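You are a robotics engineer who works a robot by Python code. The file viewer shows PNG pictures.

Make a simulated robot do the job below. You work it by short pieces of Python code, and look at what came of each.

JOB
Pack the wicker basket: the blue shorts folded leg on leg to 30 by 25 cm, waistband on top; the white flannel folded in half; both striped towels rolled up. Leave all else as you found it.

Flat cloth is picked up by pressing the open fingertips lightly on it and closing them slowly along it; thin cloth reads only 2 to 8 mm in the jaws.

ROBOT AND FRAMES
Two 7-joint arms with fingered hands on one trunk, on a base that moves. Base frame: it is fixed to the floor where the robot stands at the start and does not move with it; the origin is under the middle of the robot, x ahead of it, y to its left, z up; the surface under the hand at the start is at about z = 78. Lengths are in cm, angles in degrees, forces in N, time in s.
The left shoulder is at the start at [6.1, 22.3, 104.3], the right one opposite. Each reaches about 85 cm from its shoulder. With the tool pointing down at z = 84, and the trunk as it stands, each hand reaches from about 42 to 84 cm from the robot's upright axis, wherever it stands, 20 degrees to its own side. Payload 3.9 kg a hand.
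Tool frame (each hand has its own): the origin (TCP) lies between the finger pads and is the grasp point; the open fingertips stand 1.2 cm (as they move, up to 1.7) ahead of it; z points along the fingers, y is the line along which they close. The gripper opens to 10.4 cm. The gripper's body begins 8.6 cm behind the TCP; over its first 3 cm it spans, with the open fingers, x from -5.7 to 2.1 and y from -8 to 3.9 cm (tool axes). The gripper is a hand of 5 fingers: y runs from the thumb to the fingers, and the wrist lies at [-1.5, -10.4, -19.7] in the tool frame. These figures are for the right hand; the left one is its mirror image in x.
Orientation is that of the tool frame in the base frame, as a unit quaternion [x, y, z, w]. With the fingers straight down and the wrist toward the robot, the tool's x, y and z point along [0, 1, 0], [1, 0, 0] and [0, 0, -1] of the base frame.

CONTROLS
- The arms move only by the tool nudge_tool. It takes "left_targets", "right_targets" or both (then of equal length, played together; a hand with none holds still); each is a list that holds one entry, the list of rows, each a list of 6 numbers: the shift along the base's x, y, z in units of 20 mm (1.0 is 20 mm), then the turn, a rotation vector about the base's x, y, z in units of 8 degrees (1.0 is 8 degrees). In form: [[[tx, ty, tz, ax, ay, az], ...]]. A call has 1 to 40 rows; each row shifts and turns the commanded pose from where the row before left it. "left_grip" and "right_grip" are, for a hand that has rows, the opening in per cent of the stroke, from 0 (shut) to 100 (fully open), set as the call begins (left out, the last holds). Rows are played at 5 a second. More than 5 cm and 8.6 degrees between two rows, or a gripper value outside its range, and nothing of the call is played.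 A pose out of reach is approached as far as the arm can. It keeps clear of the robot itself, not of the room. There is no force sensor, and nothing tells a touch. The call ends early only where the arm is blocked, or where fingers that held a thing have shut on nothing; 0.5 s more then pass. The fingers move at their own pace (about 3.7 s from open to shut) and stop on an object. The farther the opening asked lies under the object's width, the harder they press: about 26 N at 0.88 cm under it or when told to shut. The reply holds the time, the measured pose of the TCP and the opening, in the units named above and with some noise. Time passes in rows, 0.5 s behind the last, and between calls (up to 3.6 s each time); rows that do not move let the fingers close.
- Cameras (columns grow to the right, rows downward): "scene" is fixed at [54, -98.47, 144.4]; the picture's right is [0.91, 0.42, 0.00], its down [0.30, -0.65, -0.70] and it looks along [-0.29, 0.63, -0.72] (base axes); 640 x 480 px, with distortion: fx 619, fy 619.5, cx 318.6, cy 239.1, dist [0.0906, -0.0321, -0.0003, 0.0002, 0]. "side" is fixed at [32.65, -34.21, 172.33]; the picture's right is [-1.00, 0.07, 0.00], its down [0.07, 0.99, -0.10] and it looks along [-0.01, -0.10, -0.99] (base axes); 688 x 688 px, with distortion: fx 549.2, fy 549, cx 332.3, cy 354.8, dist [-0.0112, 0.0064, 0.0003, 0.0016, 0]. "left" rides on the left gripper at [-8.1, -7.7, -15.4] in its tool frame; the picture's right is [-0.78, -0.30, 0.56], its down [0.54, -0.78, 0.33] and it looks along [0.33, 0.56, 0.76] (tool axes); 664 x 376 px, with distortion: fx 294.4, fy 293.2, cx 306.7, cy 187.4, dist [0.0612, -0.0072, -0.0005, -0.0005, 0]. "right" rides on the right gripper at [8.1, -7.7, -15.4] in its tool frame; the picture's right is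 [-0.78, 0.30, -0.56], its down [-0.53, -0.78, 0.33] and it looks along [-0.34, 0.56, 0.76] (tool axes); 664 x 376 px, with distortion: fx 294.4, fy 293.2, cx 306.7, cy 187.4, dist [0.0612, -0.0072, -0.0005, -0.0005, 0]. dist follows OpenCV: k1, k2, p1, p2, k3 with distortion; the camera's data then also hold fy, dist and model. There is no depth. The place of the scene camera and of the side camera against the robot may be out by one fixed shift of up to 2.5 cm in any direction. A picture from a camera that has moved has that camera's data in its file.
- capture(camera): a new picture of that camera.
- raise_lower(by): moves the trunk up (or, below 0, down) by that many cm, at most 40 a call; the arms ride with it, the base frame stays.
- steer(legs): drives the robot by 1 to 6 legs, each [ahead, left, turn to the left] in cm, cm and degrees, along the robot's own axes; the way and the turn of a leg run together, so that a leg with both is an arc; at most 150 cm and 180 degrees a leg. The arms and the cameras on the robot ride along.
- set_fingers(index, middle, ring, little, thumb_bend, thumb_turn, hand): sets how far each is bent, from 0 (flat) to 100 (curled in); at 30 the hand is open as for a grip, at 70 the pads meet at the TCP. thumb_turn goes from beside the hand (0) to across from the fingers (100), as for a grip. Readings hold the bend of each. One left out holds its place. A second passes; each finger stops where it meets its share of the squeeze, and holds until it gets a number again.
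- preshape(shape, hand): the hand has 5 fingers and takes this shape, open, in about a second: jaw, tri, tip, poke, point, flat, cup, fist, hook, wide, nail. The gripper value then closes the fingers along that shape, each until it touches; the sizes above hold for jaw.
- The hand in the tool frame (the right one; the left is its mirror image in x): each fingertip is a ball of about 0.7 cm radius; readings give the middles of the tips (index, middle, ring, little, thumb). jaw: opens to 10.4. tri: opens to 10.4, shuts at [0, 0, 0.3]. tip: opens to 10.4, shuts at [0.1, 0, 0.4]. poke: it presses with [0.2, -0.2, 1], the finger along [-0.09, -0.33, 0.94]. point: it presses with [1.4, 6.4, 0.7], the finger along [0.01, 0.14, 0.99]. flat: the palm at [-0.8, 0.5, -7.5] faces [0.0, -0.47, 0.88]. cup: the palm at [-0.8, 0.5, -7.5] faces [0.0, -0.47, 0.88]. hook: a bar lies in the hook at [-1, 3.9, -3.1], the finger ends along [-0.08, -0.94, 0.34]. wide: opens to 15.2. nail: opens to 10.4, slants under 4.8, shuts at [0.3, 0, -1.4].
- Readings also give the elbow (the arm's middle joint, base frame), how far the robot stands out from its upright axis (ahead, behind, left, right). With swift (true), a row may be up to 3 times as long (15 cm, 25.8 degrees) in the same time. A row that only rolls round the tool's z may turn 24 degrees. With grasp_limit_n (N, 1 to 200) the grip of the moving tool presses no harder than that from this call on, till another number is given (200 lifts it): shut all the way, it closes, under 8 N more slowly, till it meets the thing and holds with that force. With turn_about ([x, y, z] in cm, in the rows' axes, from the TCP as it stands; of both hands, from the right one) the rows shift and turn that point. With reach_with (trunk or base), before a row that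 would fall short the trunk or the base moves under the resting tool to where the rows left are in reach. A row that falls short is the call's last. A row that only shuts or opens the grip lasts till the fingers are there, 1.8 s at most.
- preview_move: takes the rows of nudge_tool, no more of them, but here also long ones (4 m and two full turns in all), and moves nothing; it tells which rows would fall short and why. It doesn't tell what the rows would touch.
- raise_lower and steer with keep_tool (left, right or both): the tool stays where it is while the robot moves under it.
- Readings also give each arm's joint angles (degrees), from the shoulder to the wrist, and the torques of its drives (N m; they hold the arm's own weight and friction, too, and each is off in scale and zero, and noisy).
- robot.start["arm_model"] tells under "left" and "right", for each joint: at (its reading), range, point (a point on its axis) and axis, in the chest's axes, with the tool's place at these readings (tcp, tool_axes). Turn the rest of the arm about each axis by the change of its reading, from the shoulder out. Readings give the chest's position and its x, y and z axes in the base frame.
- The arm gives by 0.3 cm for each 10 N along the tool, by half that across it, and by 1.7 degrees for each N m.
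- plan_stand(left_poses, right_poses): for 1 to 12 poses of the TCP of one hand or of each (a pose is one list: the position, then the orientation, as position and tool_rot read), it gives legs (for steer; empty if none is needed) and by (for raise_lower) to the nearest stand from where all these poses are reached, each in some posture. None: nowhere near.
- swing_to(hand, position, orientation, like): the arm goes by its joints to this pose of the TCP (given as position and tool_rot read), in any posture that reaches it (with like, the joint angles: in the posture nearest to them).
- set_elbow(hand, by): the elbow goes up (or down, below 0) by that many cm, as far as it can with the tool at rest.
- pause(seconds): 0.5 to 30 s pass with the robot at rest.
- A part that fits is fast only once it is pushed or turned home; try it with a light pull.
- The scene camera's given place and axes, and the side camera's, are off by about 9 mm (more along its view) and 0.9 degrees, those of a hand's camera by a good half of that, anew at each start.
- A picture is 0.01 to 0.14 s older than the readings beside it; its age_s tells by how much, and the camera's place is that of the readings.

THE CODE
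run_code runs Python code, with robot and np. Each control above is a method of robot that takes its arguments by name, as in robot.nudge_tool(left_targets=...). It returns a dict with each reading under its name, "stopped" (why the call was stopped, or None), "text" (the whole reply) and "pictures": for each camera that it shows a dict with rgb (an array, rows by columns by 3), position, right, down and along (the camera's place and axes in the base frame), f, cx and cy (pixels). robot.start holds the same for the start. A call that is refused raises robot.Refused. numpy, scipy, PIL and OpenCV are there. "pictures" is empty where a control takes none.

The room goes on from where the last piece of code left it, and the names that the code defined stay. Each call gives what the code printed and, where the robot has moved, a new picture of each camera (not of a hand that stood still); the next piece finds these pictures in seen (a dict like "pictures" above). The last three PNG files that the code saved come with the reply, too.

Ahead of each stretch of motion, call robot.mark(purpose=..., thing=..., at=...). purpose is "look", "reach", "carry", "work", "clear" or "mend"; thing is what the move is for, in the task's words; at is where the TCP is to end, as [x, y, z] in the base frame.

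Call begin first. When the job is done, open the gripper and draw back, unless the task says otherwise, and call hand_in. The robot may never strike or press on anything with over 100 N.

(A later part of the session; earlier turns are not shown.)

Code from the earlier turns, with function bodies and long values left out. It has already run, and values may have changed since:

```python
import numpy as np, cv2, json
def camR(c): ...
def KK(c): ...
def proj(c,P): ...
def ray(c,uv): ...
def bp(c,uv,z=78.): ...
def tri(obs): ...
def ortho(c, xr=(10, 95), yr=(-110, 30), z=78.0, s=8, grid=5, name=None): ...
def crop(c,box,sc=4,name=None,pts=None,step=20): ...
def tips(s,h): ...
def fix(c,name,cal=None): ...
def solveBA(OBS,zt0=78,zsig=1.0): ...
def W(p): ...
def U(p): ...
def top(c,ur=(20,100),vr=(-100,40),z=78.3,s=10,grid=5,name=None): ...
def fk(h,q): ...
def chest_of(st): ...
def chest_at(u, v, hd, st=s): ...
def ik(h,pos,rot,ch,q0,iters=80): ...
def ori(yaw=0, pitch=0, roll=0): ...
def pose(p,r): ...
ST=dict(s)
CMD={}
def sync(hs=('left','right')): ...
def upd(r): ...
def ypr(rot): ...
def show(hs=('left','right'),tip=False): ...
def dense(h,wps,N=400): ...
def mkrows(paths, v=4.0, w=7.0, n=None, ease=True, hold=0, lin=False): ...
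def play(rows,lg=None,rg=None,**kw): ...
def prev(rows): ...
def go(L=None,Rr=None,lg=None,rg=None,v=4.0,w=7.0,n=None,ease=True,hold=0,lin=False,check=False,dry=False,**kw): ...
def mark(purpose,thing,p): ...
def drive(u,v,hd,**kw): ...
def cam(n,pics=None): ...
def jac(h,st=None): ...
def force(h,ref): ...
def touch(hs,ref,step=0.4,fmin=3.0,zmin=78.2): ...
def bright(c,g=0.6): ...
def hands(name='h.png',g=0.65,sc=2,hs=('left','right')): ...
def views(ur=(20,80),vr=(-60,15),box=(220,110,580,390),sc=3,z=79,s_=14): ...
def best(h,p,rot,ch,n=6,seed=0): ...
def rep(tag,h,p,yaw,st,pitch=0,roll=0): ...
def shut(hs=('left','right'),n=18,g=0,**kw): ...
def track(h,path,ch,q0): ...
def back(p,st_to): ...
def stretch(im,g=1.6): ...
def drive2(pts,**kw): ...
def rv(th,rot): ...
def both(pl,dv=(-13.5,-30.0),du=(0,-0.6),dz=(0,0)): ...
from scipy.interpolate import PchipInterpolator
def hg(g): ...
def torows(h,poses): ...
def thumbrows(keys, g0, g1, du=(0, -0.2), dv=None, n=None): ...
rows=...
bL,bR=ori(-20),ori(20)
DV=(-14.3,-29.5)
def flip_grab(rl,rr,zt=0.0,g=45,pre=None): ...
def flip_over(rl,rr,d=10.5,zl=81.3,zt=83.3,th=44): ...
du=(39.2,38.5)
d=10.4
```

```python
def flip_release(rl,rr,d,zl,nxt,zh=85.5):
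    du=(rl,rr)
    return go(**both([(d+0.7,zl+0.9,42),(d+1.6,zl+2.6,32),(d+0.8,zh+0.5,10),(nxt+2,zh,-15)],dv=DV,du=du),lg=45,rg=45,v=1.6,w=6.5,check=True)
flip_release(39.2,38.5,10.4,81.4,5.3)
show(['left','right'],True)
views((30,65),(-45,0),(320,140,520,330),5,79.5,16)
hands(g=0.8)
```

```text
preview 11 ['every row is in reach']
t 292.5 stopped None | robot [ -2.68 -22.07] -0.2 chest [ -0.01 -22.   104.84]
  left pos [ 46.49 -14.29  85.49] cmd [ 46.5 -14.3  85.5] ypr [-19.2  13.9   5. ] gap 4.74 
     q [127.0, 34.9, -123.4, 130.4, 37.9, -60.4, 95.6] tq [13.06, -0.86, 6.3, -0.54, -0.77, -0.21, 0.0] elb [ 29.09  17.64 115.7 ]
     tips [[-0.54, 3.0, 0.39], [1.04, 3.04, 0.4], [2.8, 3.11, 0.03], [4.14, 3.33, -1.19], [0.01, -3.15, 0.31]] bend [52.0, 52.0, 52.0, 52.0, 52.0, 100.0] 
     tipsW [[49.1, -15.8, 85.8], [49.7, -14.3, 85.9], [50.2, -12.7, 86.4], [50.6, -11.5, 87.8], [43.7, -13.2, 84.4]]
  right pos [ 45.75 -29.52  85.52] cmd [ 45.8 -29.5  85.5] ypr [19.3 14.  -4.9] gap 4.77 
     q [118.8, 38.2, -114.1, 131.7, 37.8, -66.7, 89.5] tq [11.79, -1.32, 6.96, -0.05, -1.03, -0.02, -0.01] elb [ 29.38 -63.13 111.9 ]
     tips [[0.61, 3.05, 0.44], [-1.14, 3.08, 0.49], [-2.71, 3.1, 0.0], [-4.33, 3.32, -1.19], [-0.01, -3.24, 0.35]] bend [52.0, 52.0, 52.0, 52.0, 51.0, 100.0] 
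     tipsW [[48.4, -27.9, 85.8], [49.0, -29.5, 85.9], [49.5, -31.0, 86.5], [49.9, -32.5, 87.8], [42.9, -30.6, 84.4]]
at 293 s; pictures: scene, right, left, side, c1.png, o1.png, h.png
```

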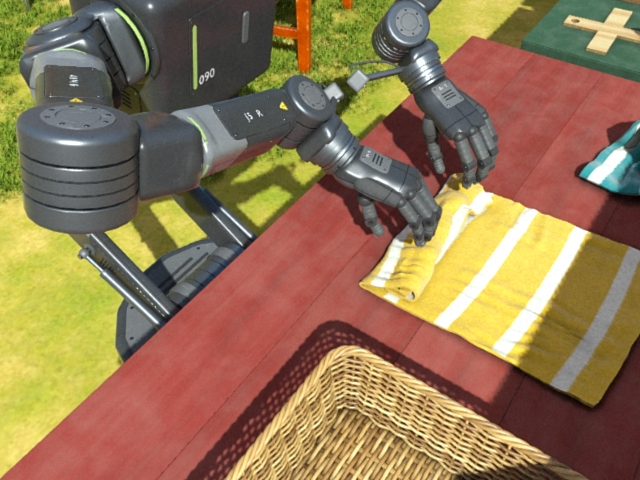

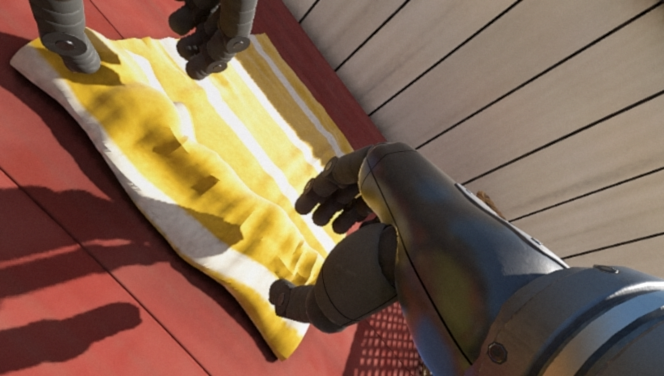

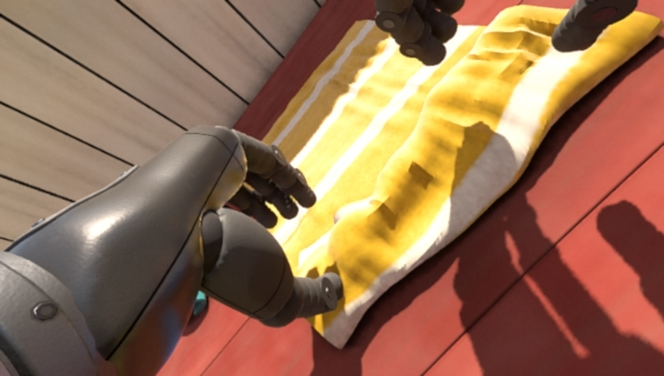

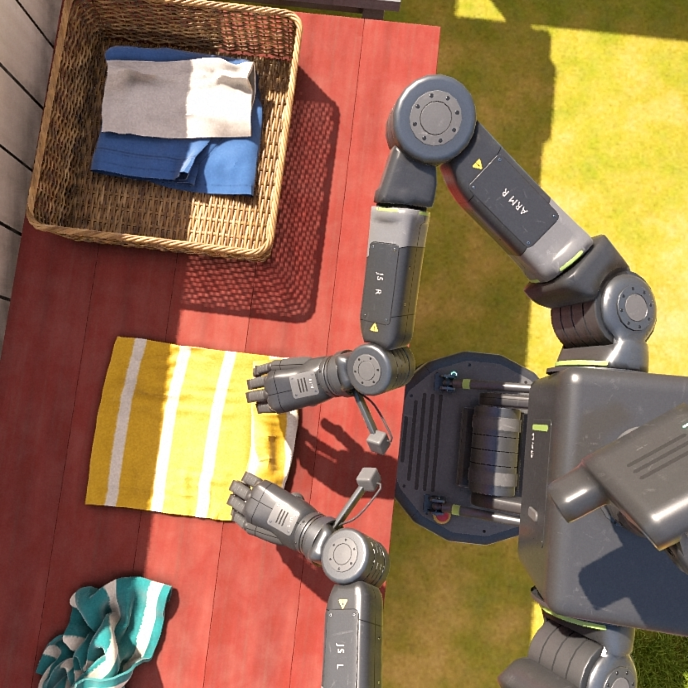

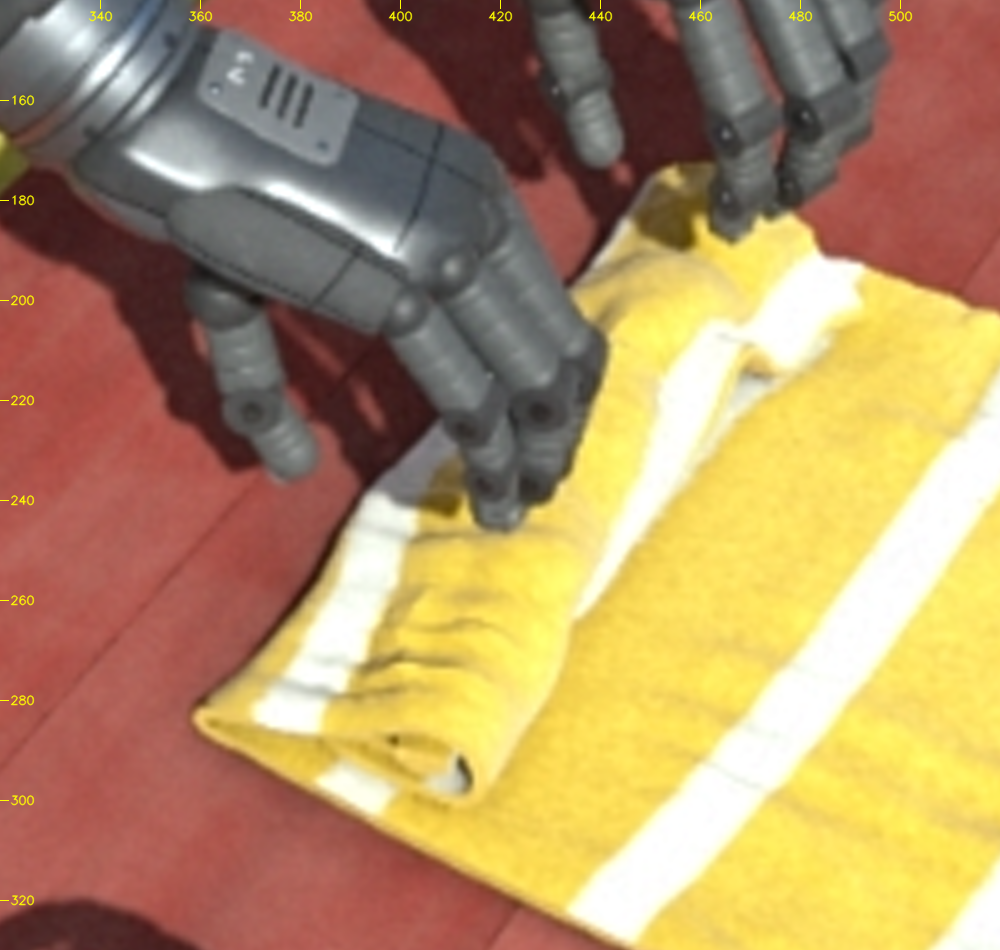

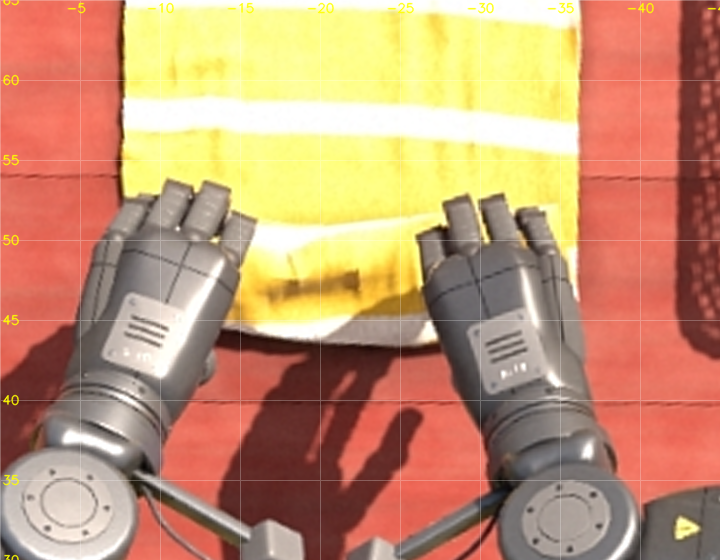

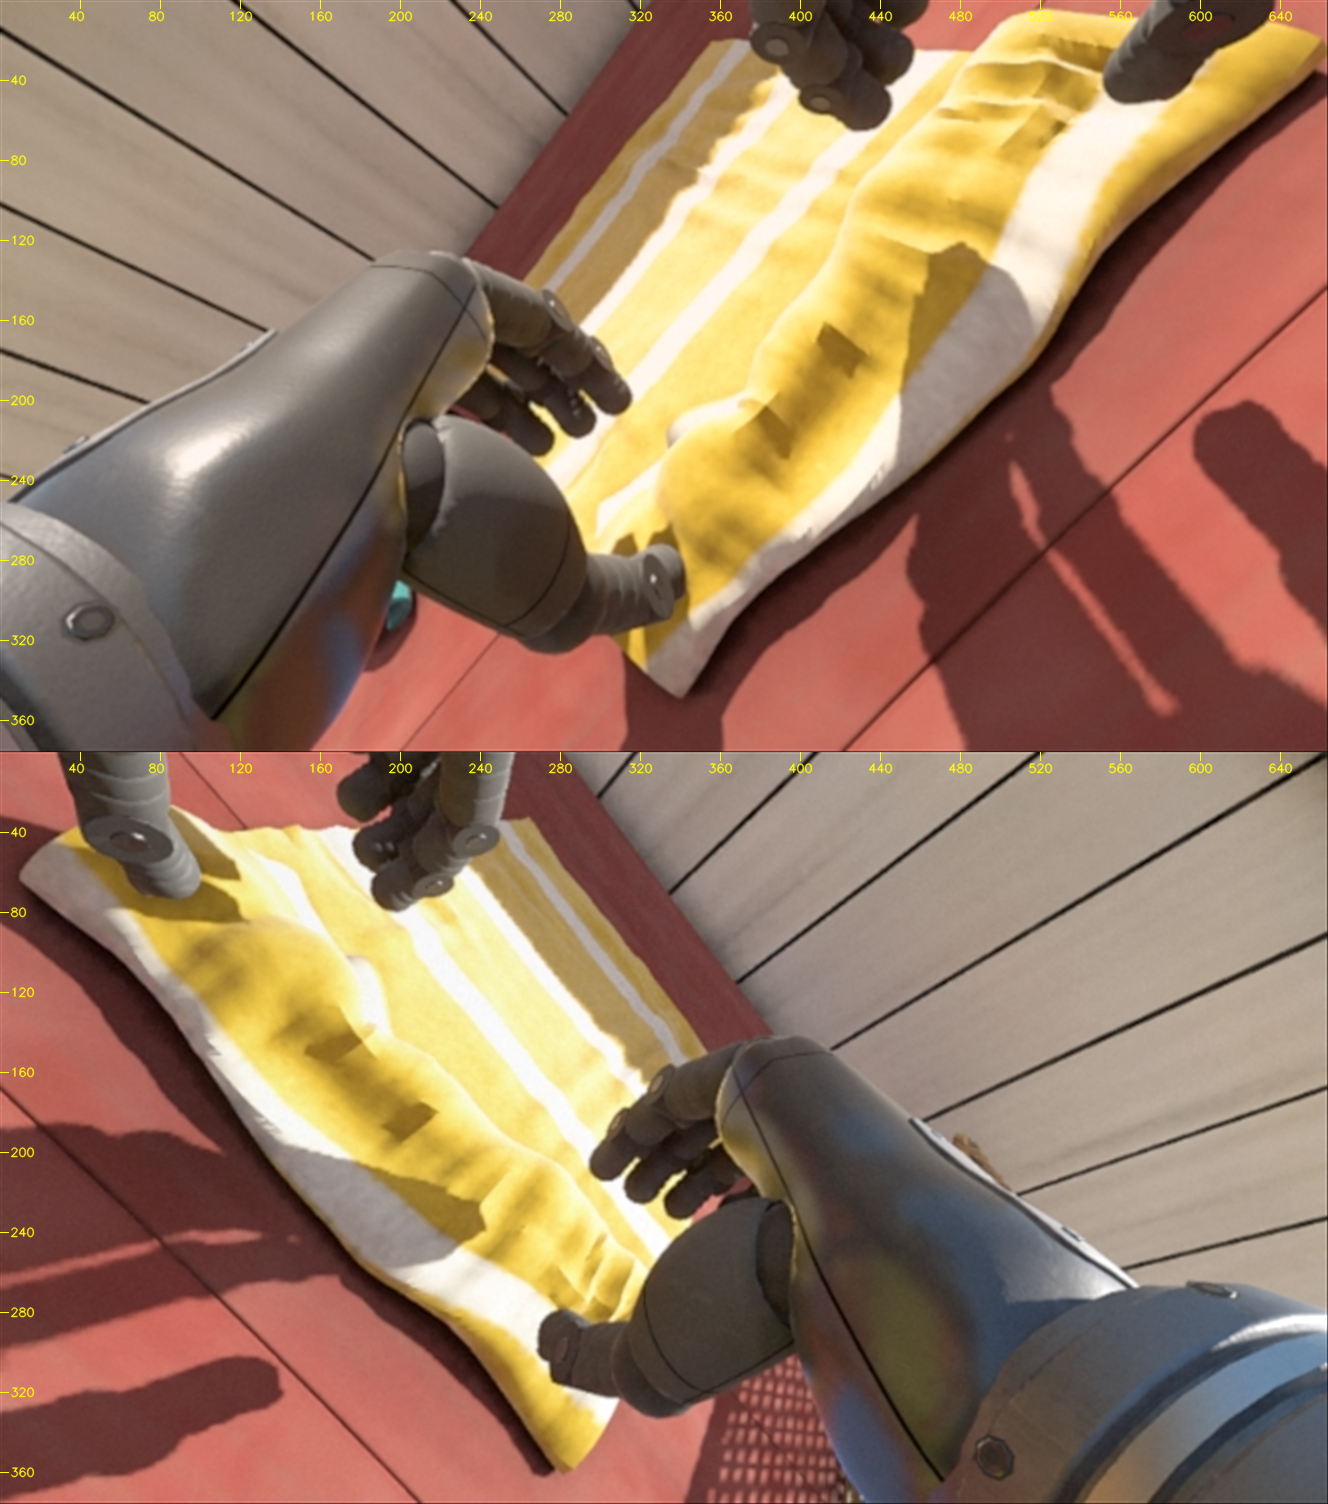

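```python
du=(48.2,47.5)
mark('work','yellow striped towel',(48,-14.3,81.2))
go(**both([(-0.5,85,-6),(0,82.5,-2),(0,79.7,-1)],dv=DV,du=du),lg=94,rg=94,v=1.0,w=5,check=True)
show(['left','right'],True)
go(**both([(-0.1,79.68,-2),(-0.2,79.72,-12)],dv=DV,du=du),lg=0,rg=0,n=17,ease=False)
show(['left','right'],True)
crop(cam('scene'),(320,140,520,330),4,'c0.png')
go(**both([(-0.1,80.6,15),(0.2,81.1,45)],dv=DV,du=du),v=3,w=6.5,check=True)
show(['left','right'],True)
views((30,65),(-45,0),(320,140,520,330),4,79.5,16)
```

```text
preview 9 ['every row is in reach']
t 294.8 stopped None | robot [ -2.68 -22.07] -0.2 chest [  0.02 -22.01 104.84]
  left pos [ 48.2  -14.29  79.73] cmd [ 48.2 -14.3  79.7] ypr [-20.    1.    0.5] gap 9.58 
     q [122.6, 31.7, -126.1, 117.4, 52.5, -48.1, 84.7] tq [13.62, -0.16, 6.39, -0.52, -0.67, -0.02, 0.05] elb [ 30.8   16.12 114.  ]
     tips [[-0.58, 5.58, 0.41], [1.14, 5.63, 0.4], [2.75, 5.55, -0.05], [4.28, 5.23, -1.74], [-0.03, -5.72, 0.21]] bend [32.0, 32.0, 33.0, 35.0, 35.0, 98.0] 
     tipsW [[53.3, -16.7, 79.4], [53.9, -15.1, 79.4], [54.4, -13.6, 79.9], [54.5, -12.1, 81.6], [42.8, -12.4, 79.4]]
  right pos [ 47.4  -29.5   79.69] cmd [ 47.5 -29.5  79.7] ypr [19.9  1.3 -0.6] gap 9.64 
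     q [114.7, 35.6, -116.5, 119.2, 50.6, -55.8, 80.3] tq [13.11, -0.95, 7.26, 0.15, -0.84, 0.07, 0.06] elb [ 30.69 -61.98 110.2 ]
     tips [[0.6, 5.4, 0.41], [-1.11, 5.58, 0.35], [-2.73, 5.66, 0.1], [-4.32, 5.37, -1.75], [-0.03, -5.68, 0.13]] bend [33.0, 33.0, 32.0, 34.0, 34.0, 98.0] 
     tipsW [[52.3, -27.1, 79.4], [53.0, -28.6, 79.5], [53.7, -30.1, 79.7], [53.9, -31.7, 81.6], [42.1, -31.5, 79.4]]
t 298.7 stopped None | robot [ -2.68 -22.07] -0.2 chest [ -0.05 -22.   104.86]
  left pos [ 47.9  -14.31  79.81] cmd [ 48.   -14.3   79.72] ypr [-19.6  11.3   4. ] gap 0.78 
     q [118.5, 33.4, -125.4, 124.4, 31.9, -57.2, 96.2] tq [12.48, -0.1, 5.21, -0.21, -0.32, -0.04, -0.09] elb [ 30.95  16.97 112.  ]
     tips [[-0.52, 1.28, 0.53], [1.22, 0.86, 0.47], [2.75, -0.04, -0.01], [4.14, 0.2, -1.18], [0.01, -1.87, 0.43]] bend [65.0, 68.0, 72.0, 72.0, 66.0, 100.0] 
     tipsW [[49.0, -15.2, 79.5], [49.2, -13.5, 79.6], [48.8, -11.7, 80.0], [49.2, -10.5, 81.3], [46.3, -13.7, 79.0]]
  right pos [ 47.24 -29.47  79.76] cmd [ 47.3  -29.5   79.72] ypr [19.8 11.4 -4.2] gap 3.41 
     q [110.7, 36.8, -116.4, 125.5, 31.9, -62.7, 89.3] tq [11.65, -0.89, 6.38, 0.68, -0.8, -0.24, 0.1] elb [ 30.68 -62.49 108.3 ]
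     tips [[0.63, 4.78, 0.67], [-1.2, 0.63, 0.63], [-2.74, 1.85, -0.02], [-4.36, 4.25, -1.16], [-0.01, -1.68, 0.34]] bend [36.0, 68.0, 62.0, 44.0, 61.0, 100.0] 
     tipsW [[51.6, -27.2, 80.0], [48.4, -30.4, 79.4], [49.9, -31.4, 80.3], [52.4, -32.1, 82.1], [45.8, -30.1, 79.1]]
preview 11 ['every row is in reach']
t 302.2 stopped None | robot [ -2.68 -22.07] -0.2 chest [  0.02 -21.99 104.9 ]
  left pos [ 48.37 -14.32  81.11] cmd [ 48.4 -14.3  81.1] ypr [-14.4 -43.1 -14.3] gap 0.0 
     q [111.3, 22.4, -113.8, 74.1, 121.7, -72.4, 27.8] tq [17.31, -0.27, 6.69, -1.0, 0.24, 0.05, 0.01] elb [ 34.27  11.07 109.4 ]
     tips [[-0.66, 0.43, 0.45], [0.72, 0.28, 0.29], [2.75, -0.04, -0.01], [4.14, 0.2, -1.18], [-0.15, -1.49, 0.38]] bend [69.0, 71.0, 72.0, 72.0, 67.0, 100.0] 
     tipsW [[48.2, -15.1, 80.7], [48.5, -13.7, 80.5], [49.0, -11.7, 80.5], [50.3, -10.5, 80.8], [47.1, -14.0, 81.9]]
  right pos [ 47.94 -29.39  81.59] cmd [ 47.7 -29.5  81.1] ypr [ 14.7 -42.1  13.5] gap 0.56 
     q [109.3, 23.8, -108.5, 76.6, 116.2, -74.4, 31.3] tq [11.46, -1.2, 4.05, 1.11, 0.63, -0.23, 0.2] elb [ 34.14 -55.85 108.5 ]
     tips [[0.51, 2.75, 0.46], [-1.0, 1.15, 0.87], [-2.7, 0.83, -0.01], [-4.16, 3.91, -1.18], [0.63, 0.06, 0.17]] bend [55.0, 63.0, 70.0, 46.0, 72.0, 100.0] 
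     tipsW [[49.4, -28.0, 79.6], [48.4, -29.9, 80.0], [49.2, -31.6, 80.4], [52.4, -32.0, 78.9], [47.7, -28.8, 81.6]]
at 302 s; pictures: scene, right, left, side, c0.png, c1.png, o1.png
```

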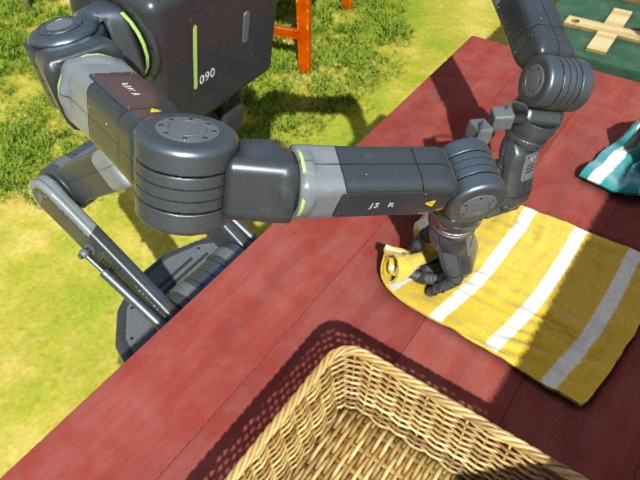

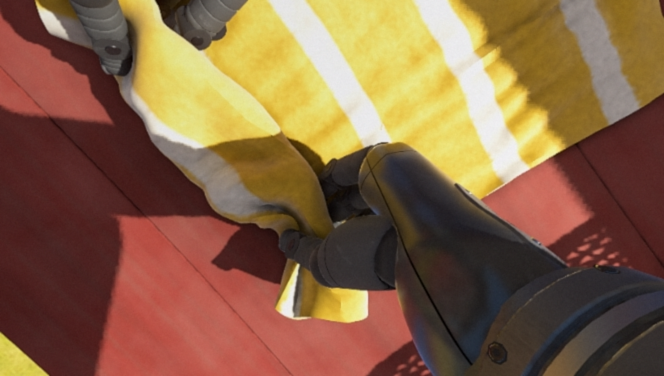

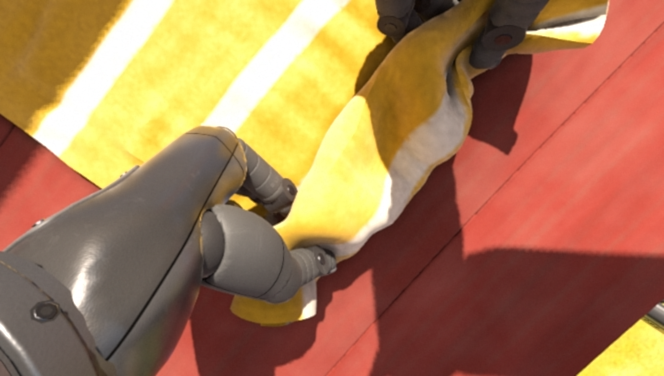

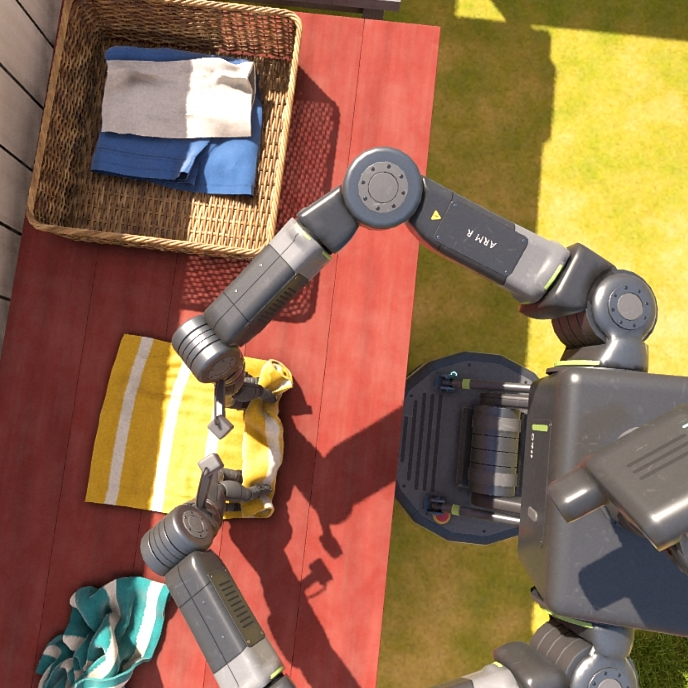

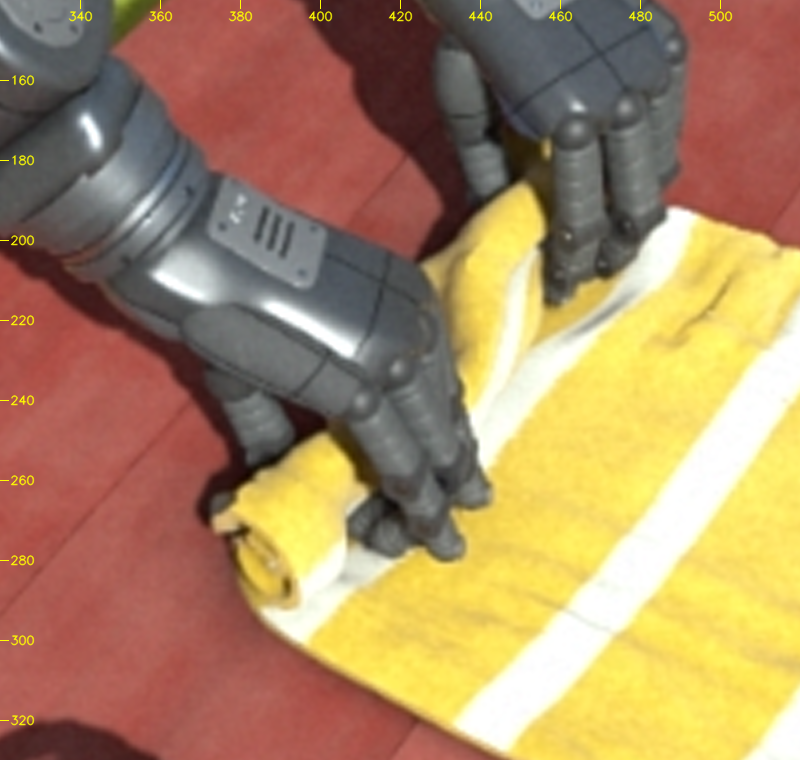

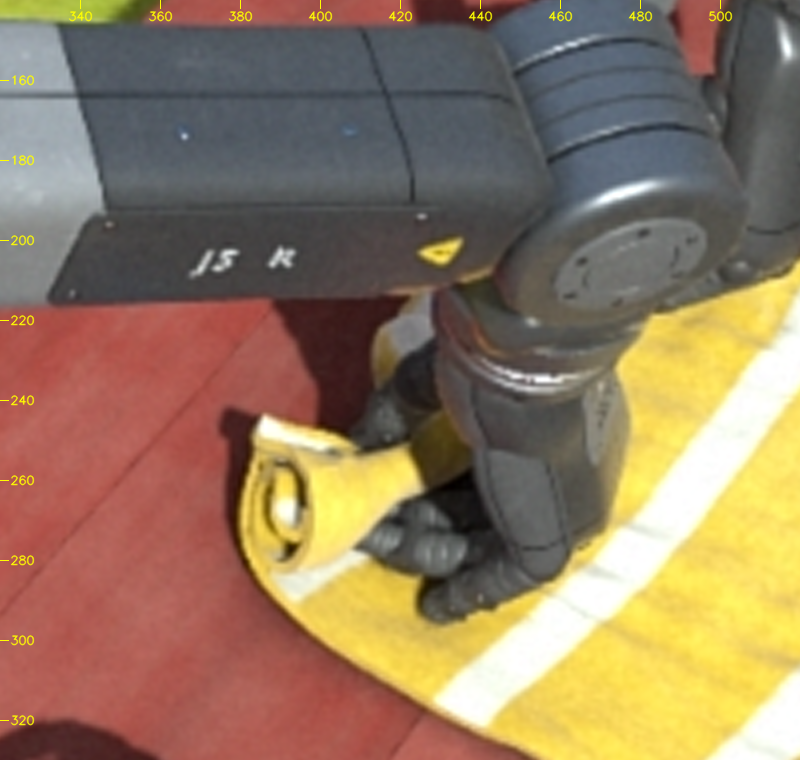

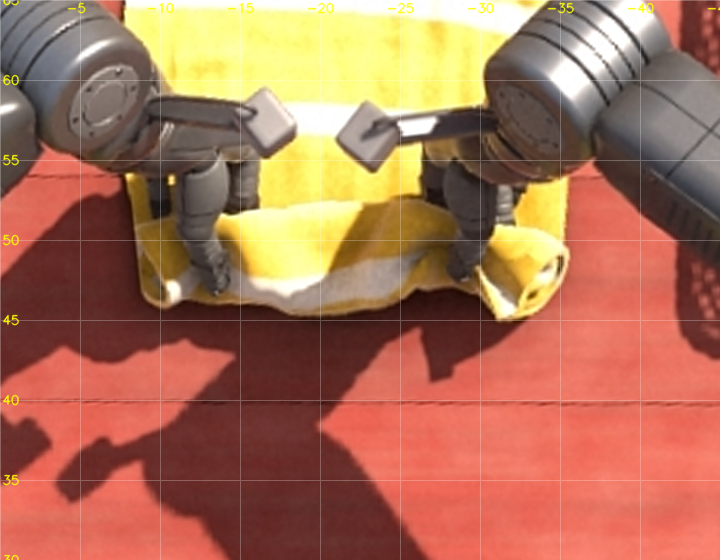

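```python
go(**both([(0.6,81.9,37),(1.6,83.2,24),(2.2,85.6,8),(0.5,86.3,-12)],dv=DV,du=du),lg=60,rg=60,v=1.4,w=6,check=True)
show(['left','right'],True)
views((30,65),(-45,0),(330,140,530,330),5,79.5,16)
hands(g=0.8)
```

```text
preview 11 ['every row is in reach']
t 304.8 stopped None | robot [ -2.68 -22.07] -0.2 chest [  0.02 -22.   104.79]
  left pos [ 48.73 -14.32  86.26] cmd [ 48.7 -14.3  86.3] ypr [-19.6  11.6   4. ] gap 6.14 
     q [129.0, 34.4, -123.5, 124.5, 45.1, -54.5, 89.9] tq [13.41, -1.52, 6.39, -1.54, -0.67, 0.04, -0.01] elb [ 28.83  17.39 116.6 ]
     tips [[-0.67, 3.81, 0.42], [1.12, 3.8, 0.46], [2.75, 3.86, -0.01], [4.25, 4.1, -1.14], [0.02, -3.93, 0.23]] bend [46.0, 46.0, 46.0, 46.0, 46.0, 99.0] 
     tipsW [[52.1, -16.3, 86.6], [52.7, -14.6, 86.6], [53.2, -13.1, 87.2], [53.7, -11.7, 88.5], [45.2, -13.0, 85.3]]
  right pos [ 48.01 -29.57  86.23] cmd [ 48.  -29.5  86.3] ypr [19.4 11.4 -4.2] gap 6.35 
     q [123.3, 36.8, -116.7, 125.8, 45.0, -60.0, 86.0] tq [12.48, -1.23, 6.93, -0.41, -0.96, 0.04, 0.0] elb [ 29.17 -62.56 114.  ]
     tips [[0.56, 3.84, 0.39], [-1.09, 3.7, 0.46], [-2.82, 3.84, 0.04], [-4.25, 4.14, -1.17], [-0.04, -3.95, 0.3]] bend [46.0, 46.0, 46.0, 46.0, 45.0, 99.0] 
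     tipsW [[51.4, -27.7, 86.6], [51.9, -29.3, 86.6], [52.5, -30.9, 87.2], [53.0, -32.2, 88.5], [44.5, -31.0, 85.2]]
at 305 s; pictures: scene, right, left, side, c1.png, o1.png, h.png
```

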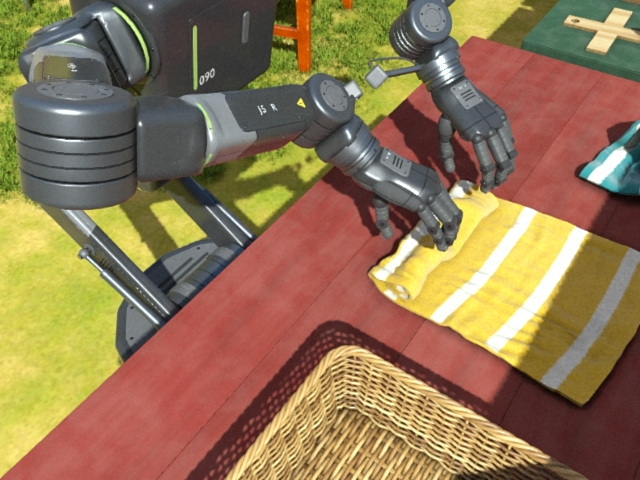

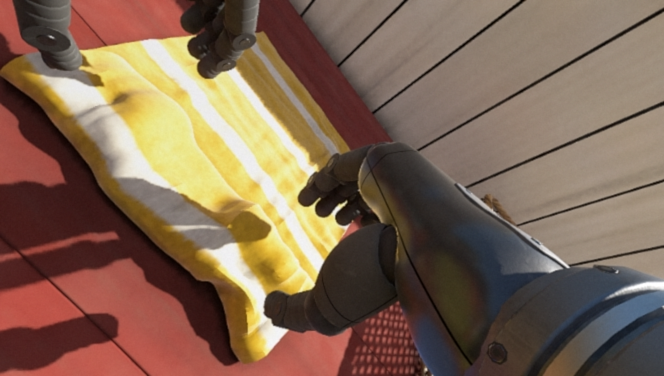

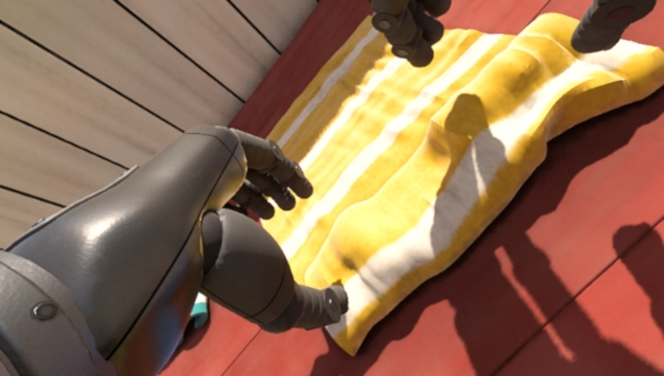

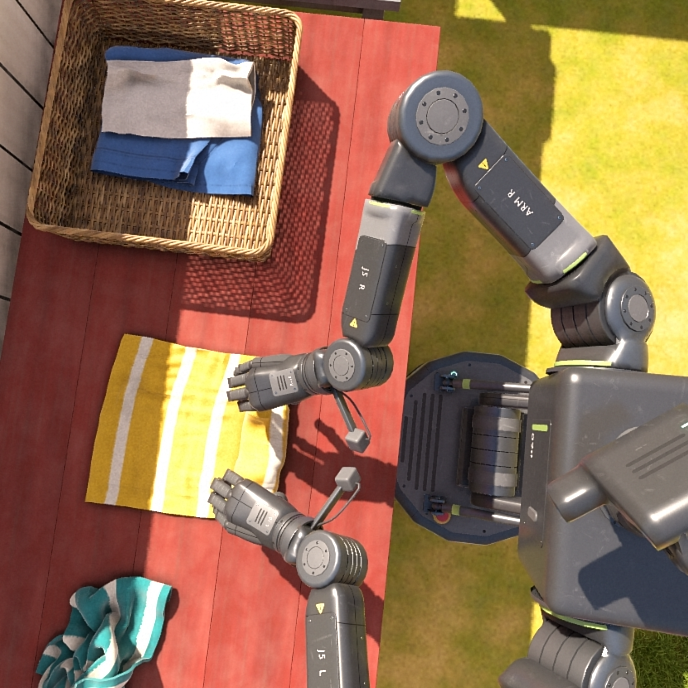

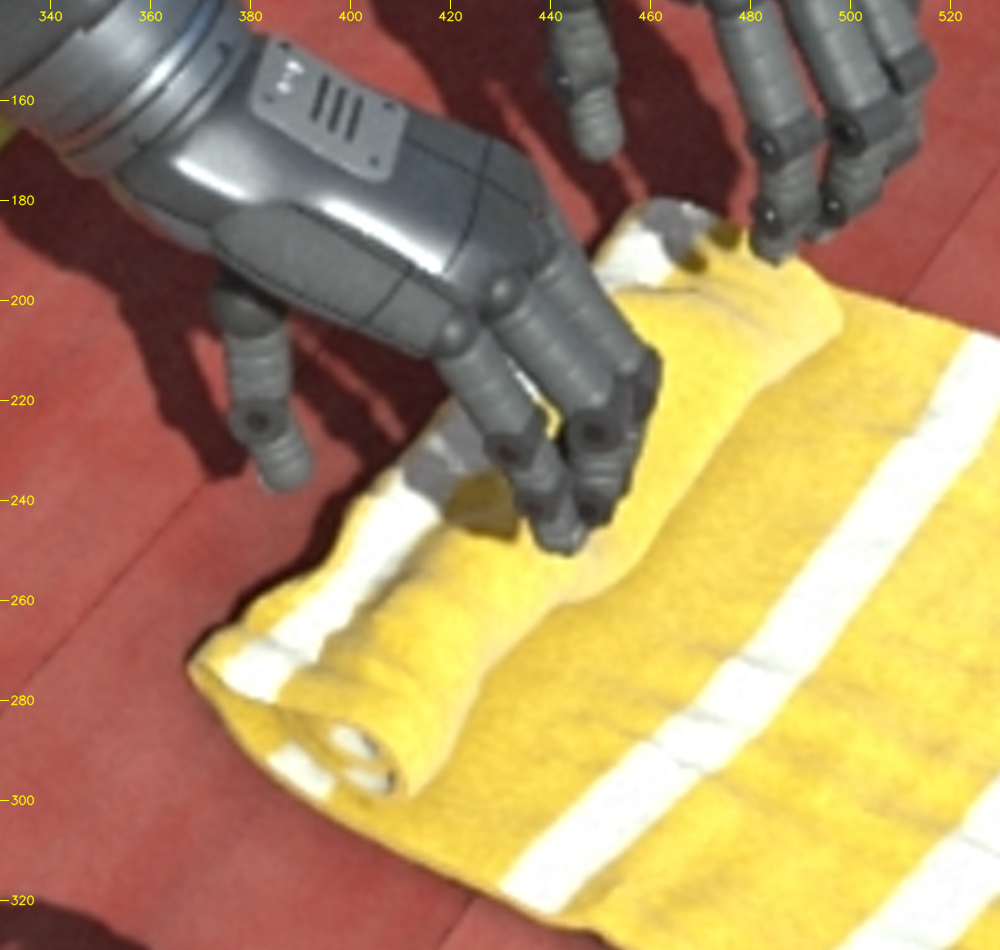

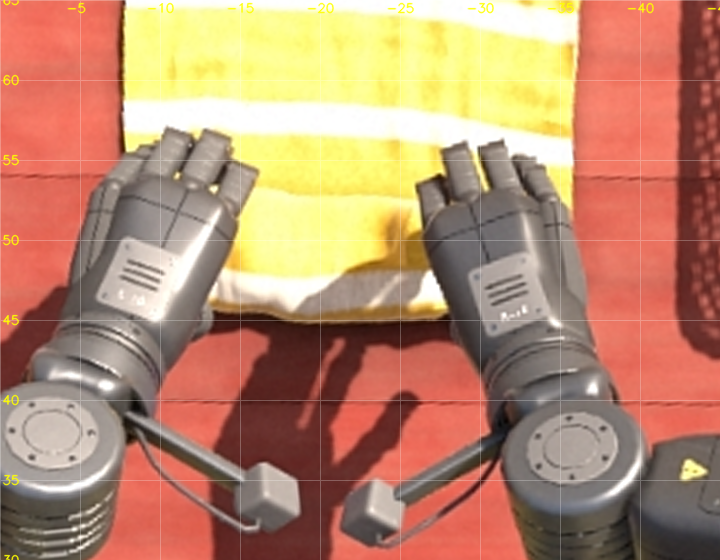

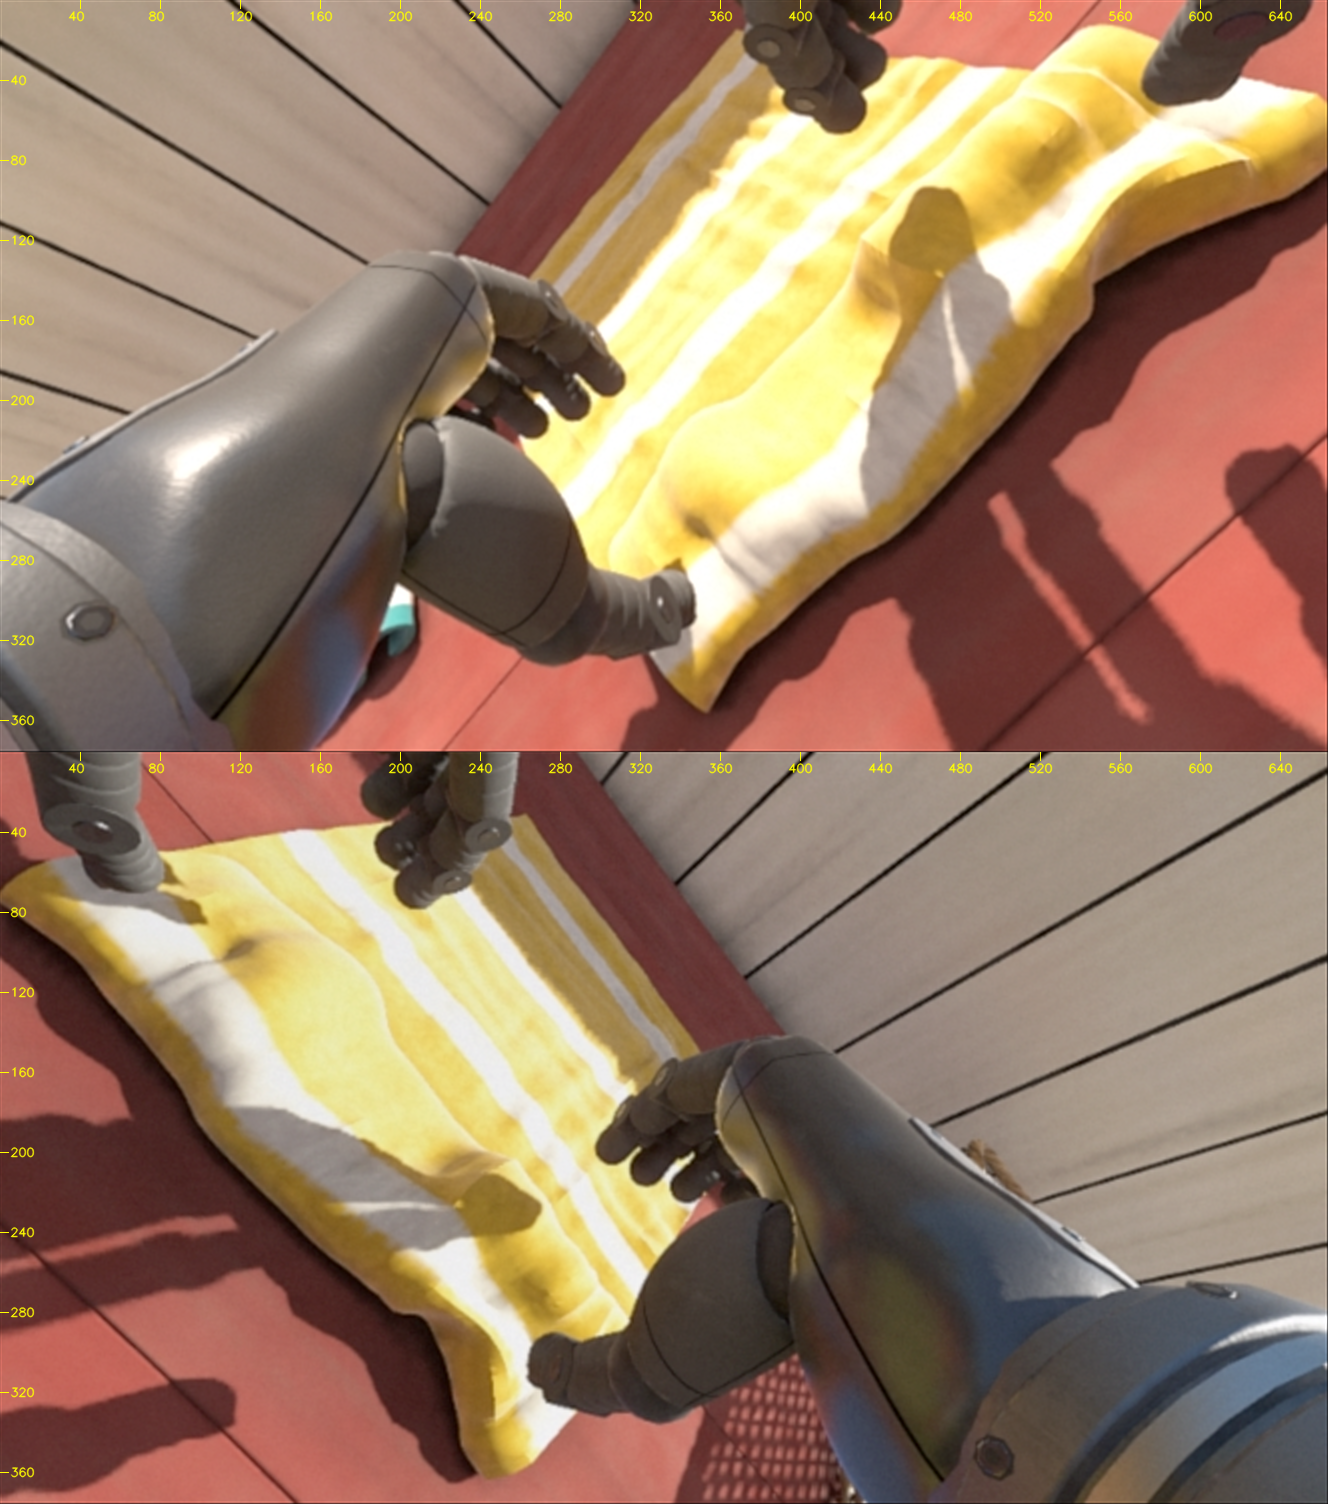

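```python
def lowtip(h,th):
    q=rv(th,bL if h=='left' else bR)
    t=np.array(tips_tool(h));return q.apply(t)[:,2].min()
print([k for k in ST if 'left' in k])
```

```text
['left_position', 'left_tool_rot', 'left_finger_gap', 'left_shape', 'left_bend', 'left_fingertips', 'left_joint angles', 'left_joint torques', 'left_elbow', 'trunk travel left (down, up)', "left joints allow a turn about the tool's z of"]
at 305 s; pictures: none, as the robot has not moved
```

```python
def lowtip(h,th):
    return rv(th,bL if h=='left' else bR).apply(np.array(ST[h+'_fingertips']))[:,2].min()
def pinch(pl,pr,g=60,hgap=None):
    # pl,pr: u of the shut pinch
    du=(pl,pr);hh=hg(g)
    z0=79.15+hh*np.sin(np.radians(20))*0.94+0.27
    go(**both([(-0.2,z0+2.8,-18),(-0.3,z0,-20)],dv=DV,du=du),lg=g,rg=g,v=2.5,w=6,check=True)
    n=int(np.ceil((hh-0.72)/0.28))+1
    go(**both([(0,79.85,-20)],dv=DV,du=du),lg=0,rg=0,n=n,ease=False,hold=1)
    print('bend',ST['left_bend'],ST['right_bend'],'low at 44:',lowtip('left',44),lowtip('right',44))
def over(pl,pr,dl,dr,zt=83.0,zl=81.4,th=44,part=(0,4)):
    W_=[]
    for h,p,d,v,b in(('left',pl,dl,DV[0],bL),('right',pr,dr,DV[1],bR)):
        z=max(zl,79.6-lowtip(h,th))
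        W_.append([((p+0.5,v,81.6),rv(-6,b)),((p+0.38*d,v,zt),rv(14,b)),((p+0.76*d,v,max(zt-0.3,z+0.3)),rv(32,b)),((p+d,v,z),rv(th,b))][part[0]:part[1]])
    return go(L=W_[0],Rr=W_[1],v=3,w=6.5,check=True)
def letgo(nl,nr,zh=86,g=55):
    W_=[]
    for h,nx,v,b in(('left',nl,DV[0],bL),('right',nr,DV[1],bR)):
        p=U(CMD[h][0])
        W_.append([((p[0]+0.6,v,p[2]+0.9),rv(42,b)),((p[0]+1.4,v,p[2]+2.6),rv(32,b)),((p[0]+0.8,v,zh+0.5),rv(10,b)),((nx,v,zh),rv(-15,b))])
    return go(L=W_[0],Rr=W_[1],lg=g,rg=g,v=1.6,w=6.5,check=True)
def look(ur=(35,80),box=(340,150,600,400),sc=4):
    show(['left','right']);views(ur,(-45,0),box,sc,79.5,16);hands(g=0.8)
mark('work','yellow striped towel',(55.5,-14.3,81.4))
pinch(48.3,47.7)
crop(cam('scene'),(330,140,530,330),4,'c0.png')
over(48.3,47.7,7.4,7.2)
show(['left','right']);views((35,80),(-45,0),(340,150,600,400),4,79.5,16)
```

```text
preview 3 ['every row is in reach']
bend [67.0, 68.0, 72.0, 72.0, 68.0, 100.0] [68.0, 70.0, 71.0, 72.0, 66.0, 100.0] low at 44: -1.1464652384583554 -0.952036456631568
preview 12 ['every row is in reach']
t 315.7 stopped None | robot [ -2.69 -22.07] -0.2 chest [ -0.08 -21.99 105.32]
  left pos [ 55.67 -14.25  81.51] cmd [ 55.7 -14.3  81.4] ypr [-14.8 -41.8 -13.8] gap 0.0 
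     q [105.3, 11.7, -110.3, 46.3, 122.0, -80.8, 14.4] tq [18.12, -0.28, 4.76, -1.39, 0.09, -0.09, -0.04] elb [ 35.88   5.06 107.1 ]
  right pos [ 55.01 -29.46  81.47] cmd [ 54.9 -29.5  81.4] ypr [ 14.7 -42.1  13.5] gap 0.0 
     q [104.9, 12.6, -108.3, 49.0, 119.6, -80.9, 16.6] tq [17.52, -0.44, 5.5, -0.68, -0.02, -0.16, -0.06] elb [ 35.85 -49.64 106.9 ]
at 316 s; pictures: scene, right, left, side, c0.png, c1.png, o1.png
```

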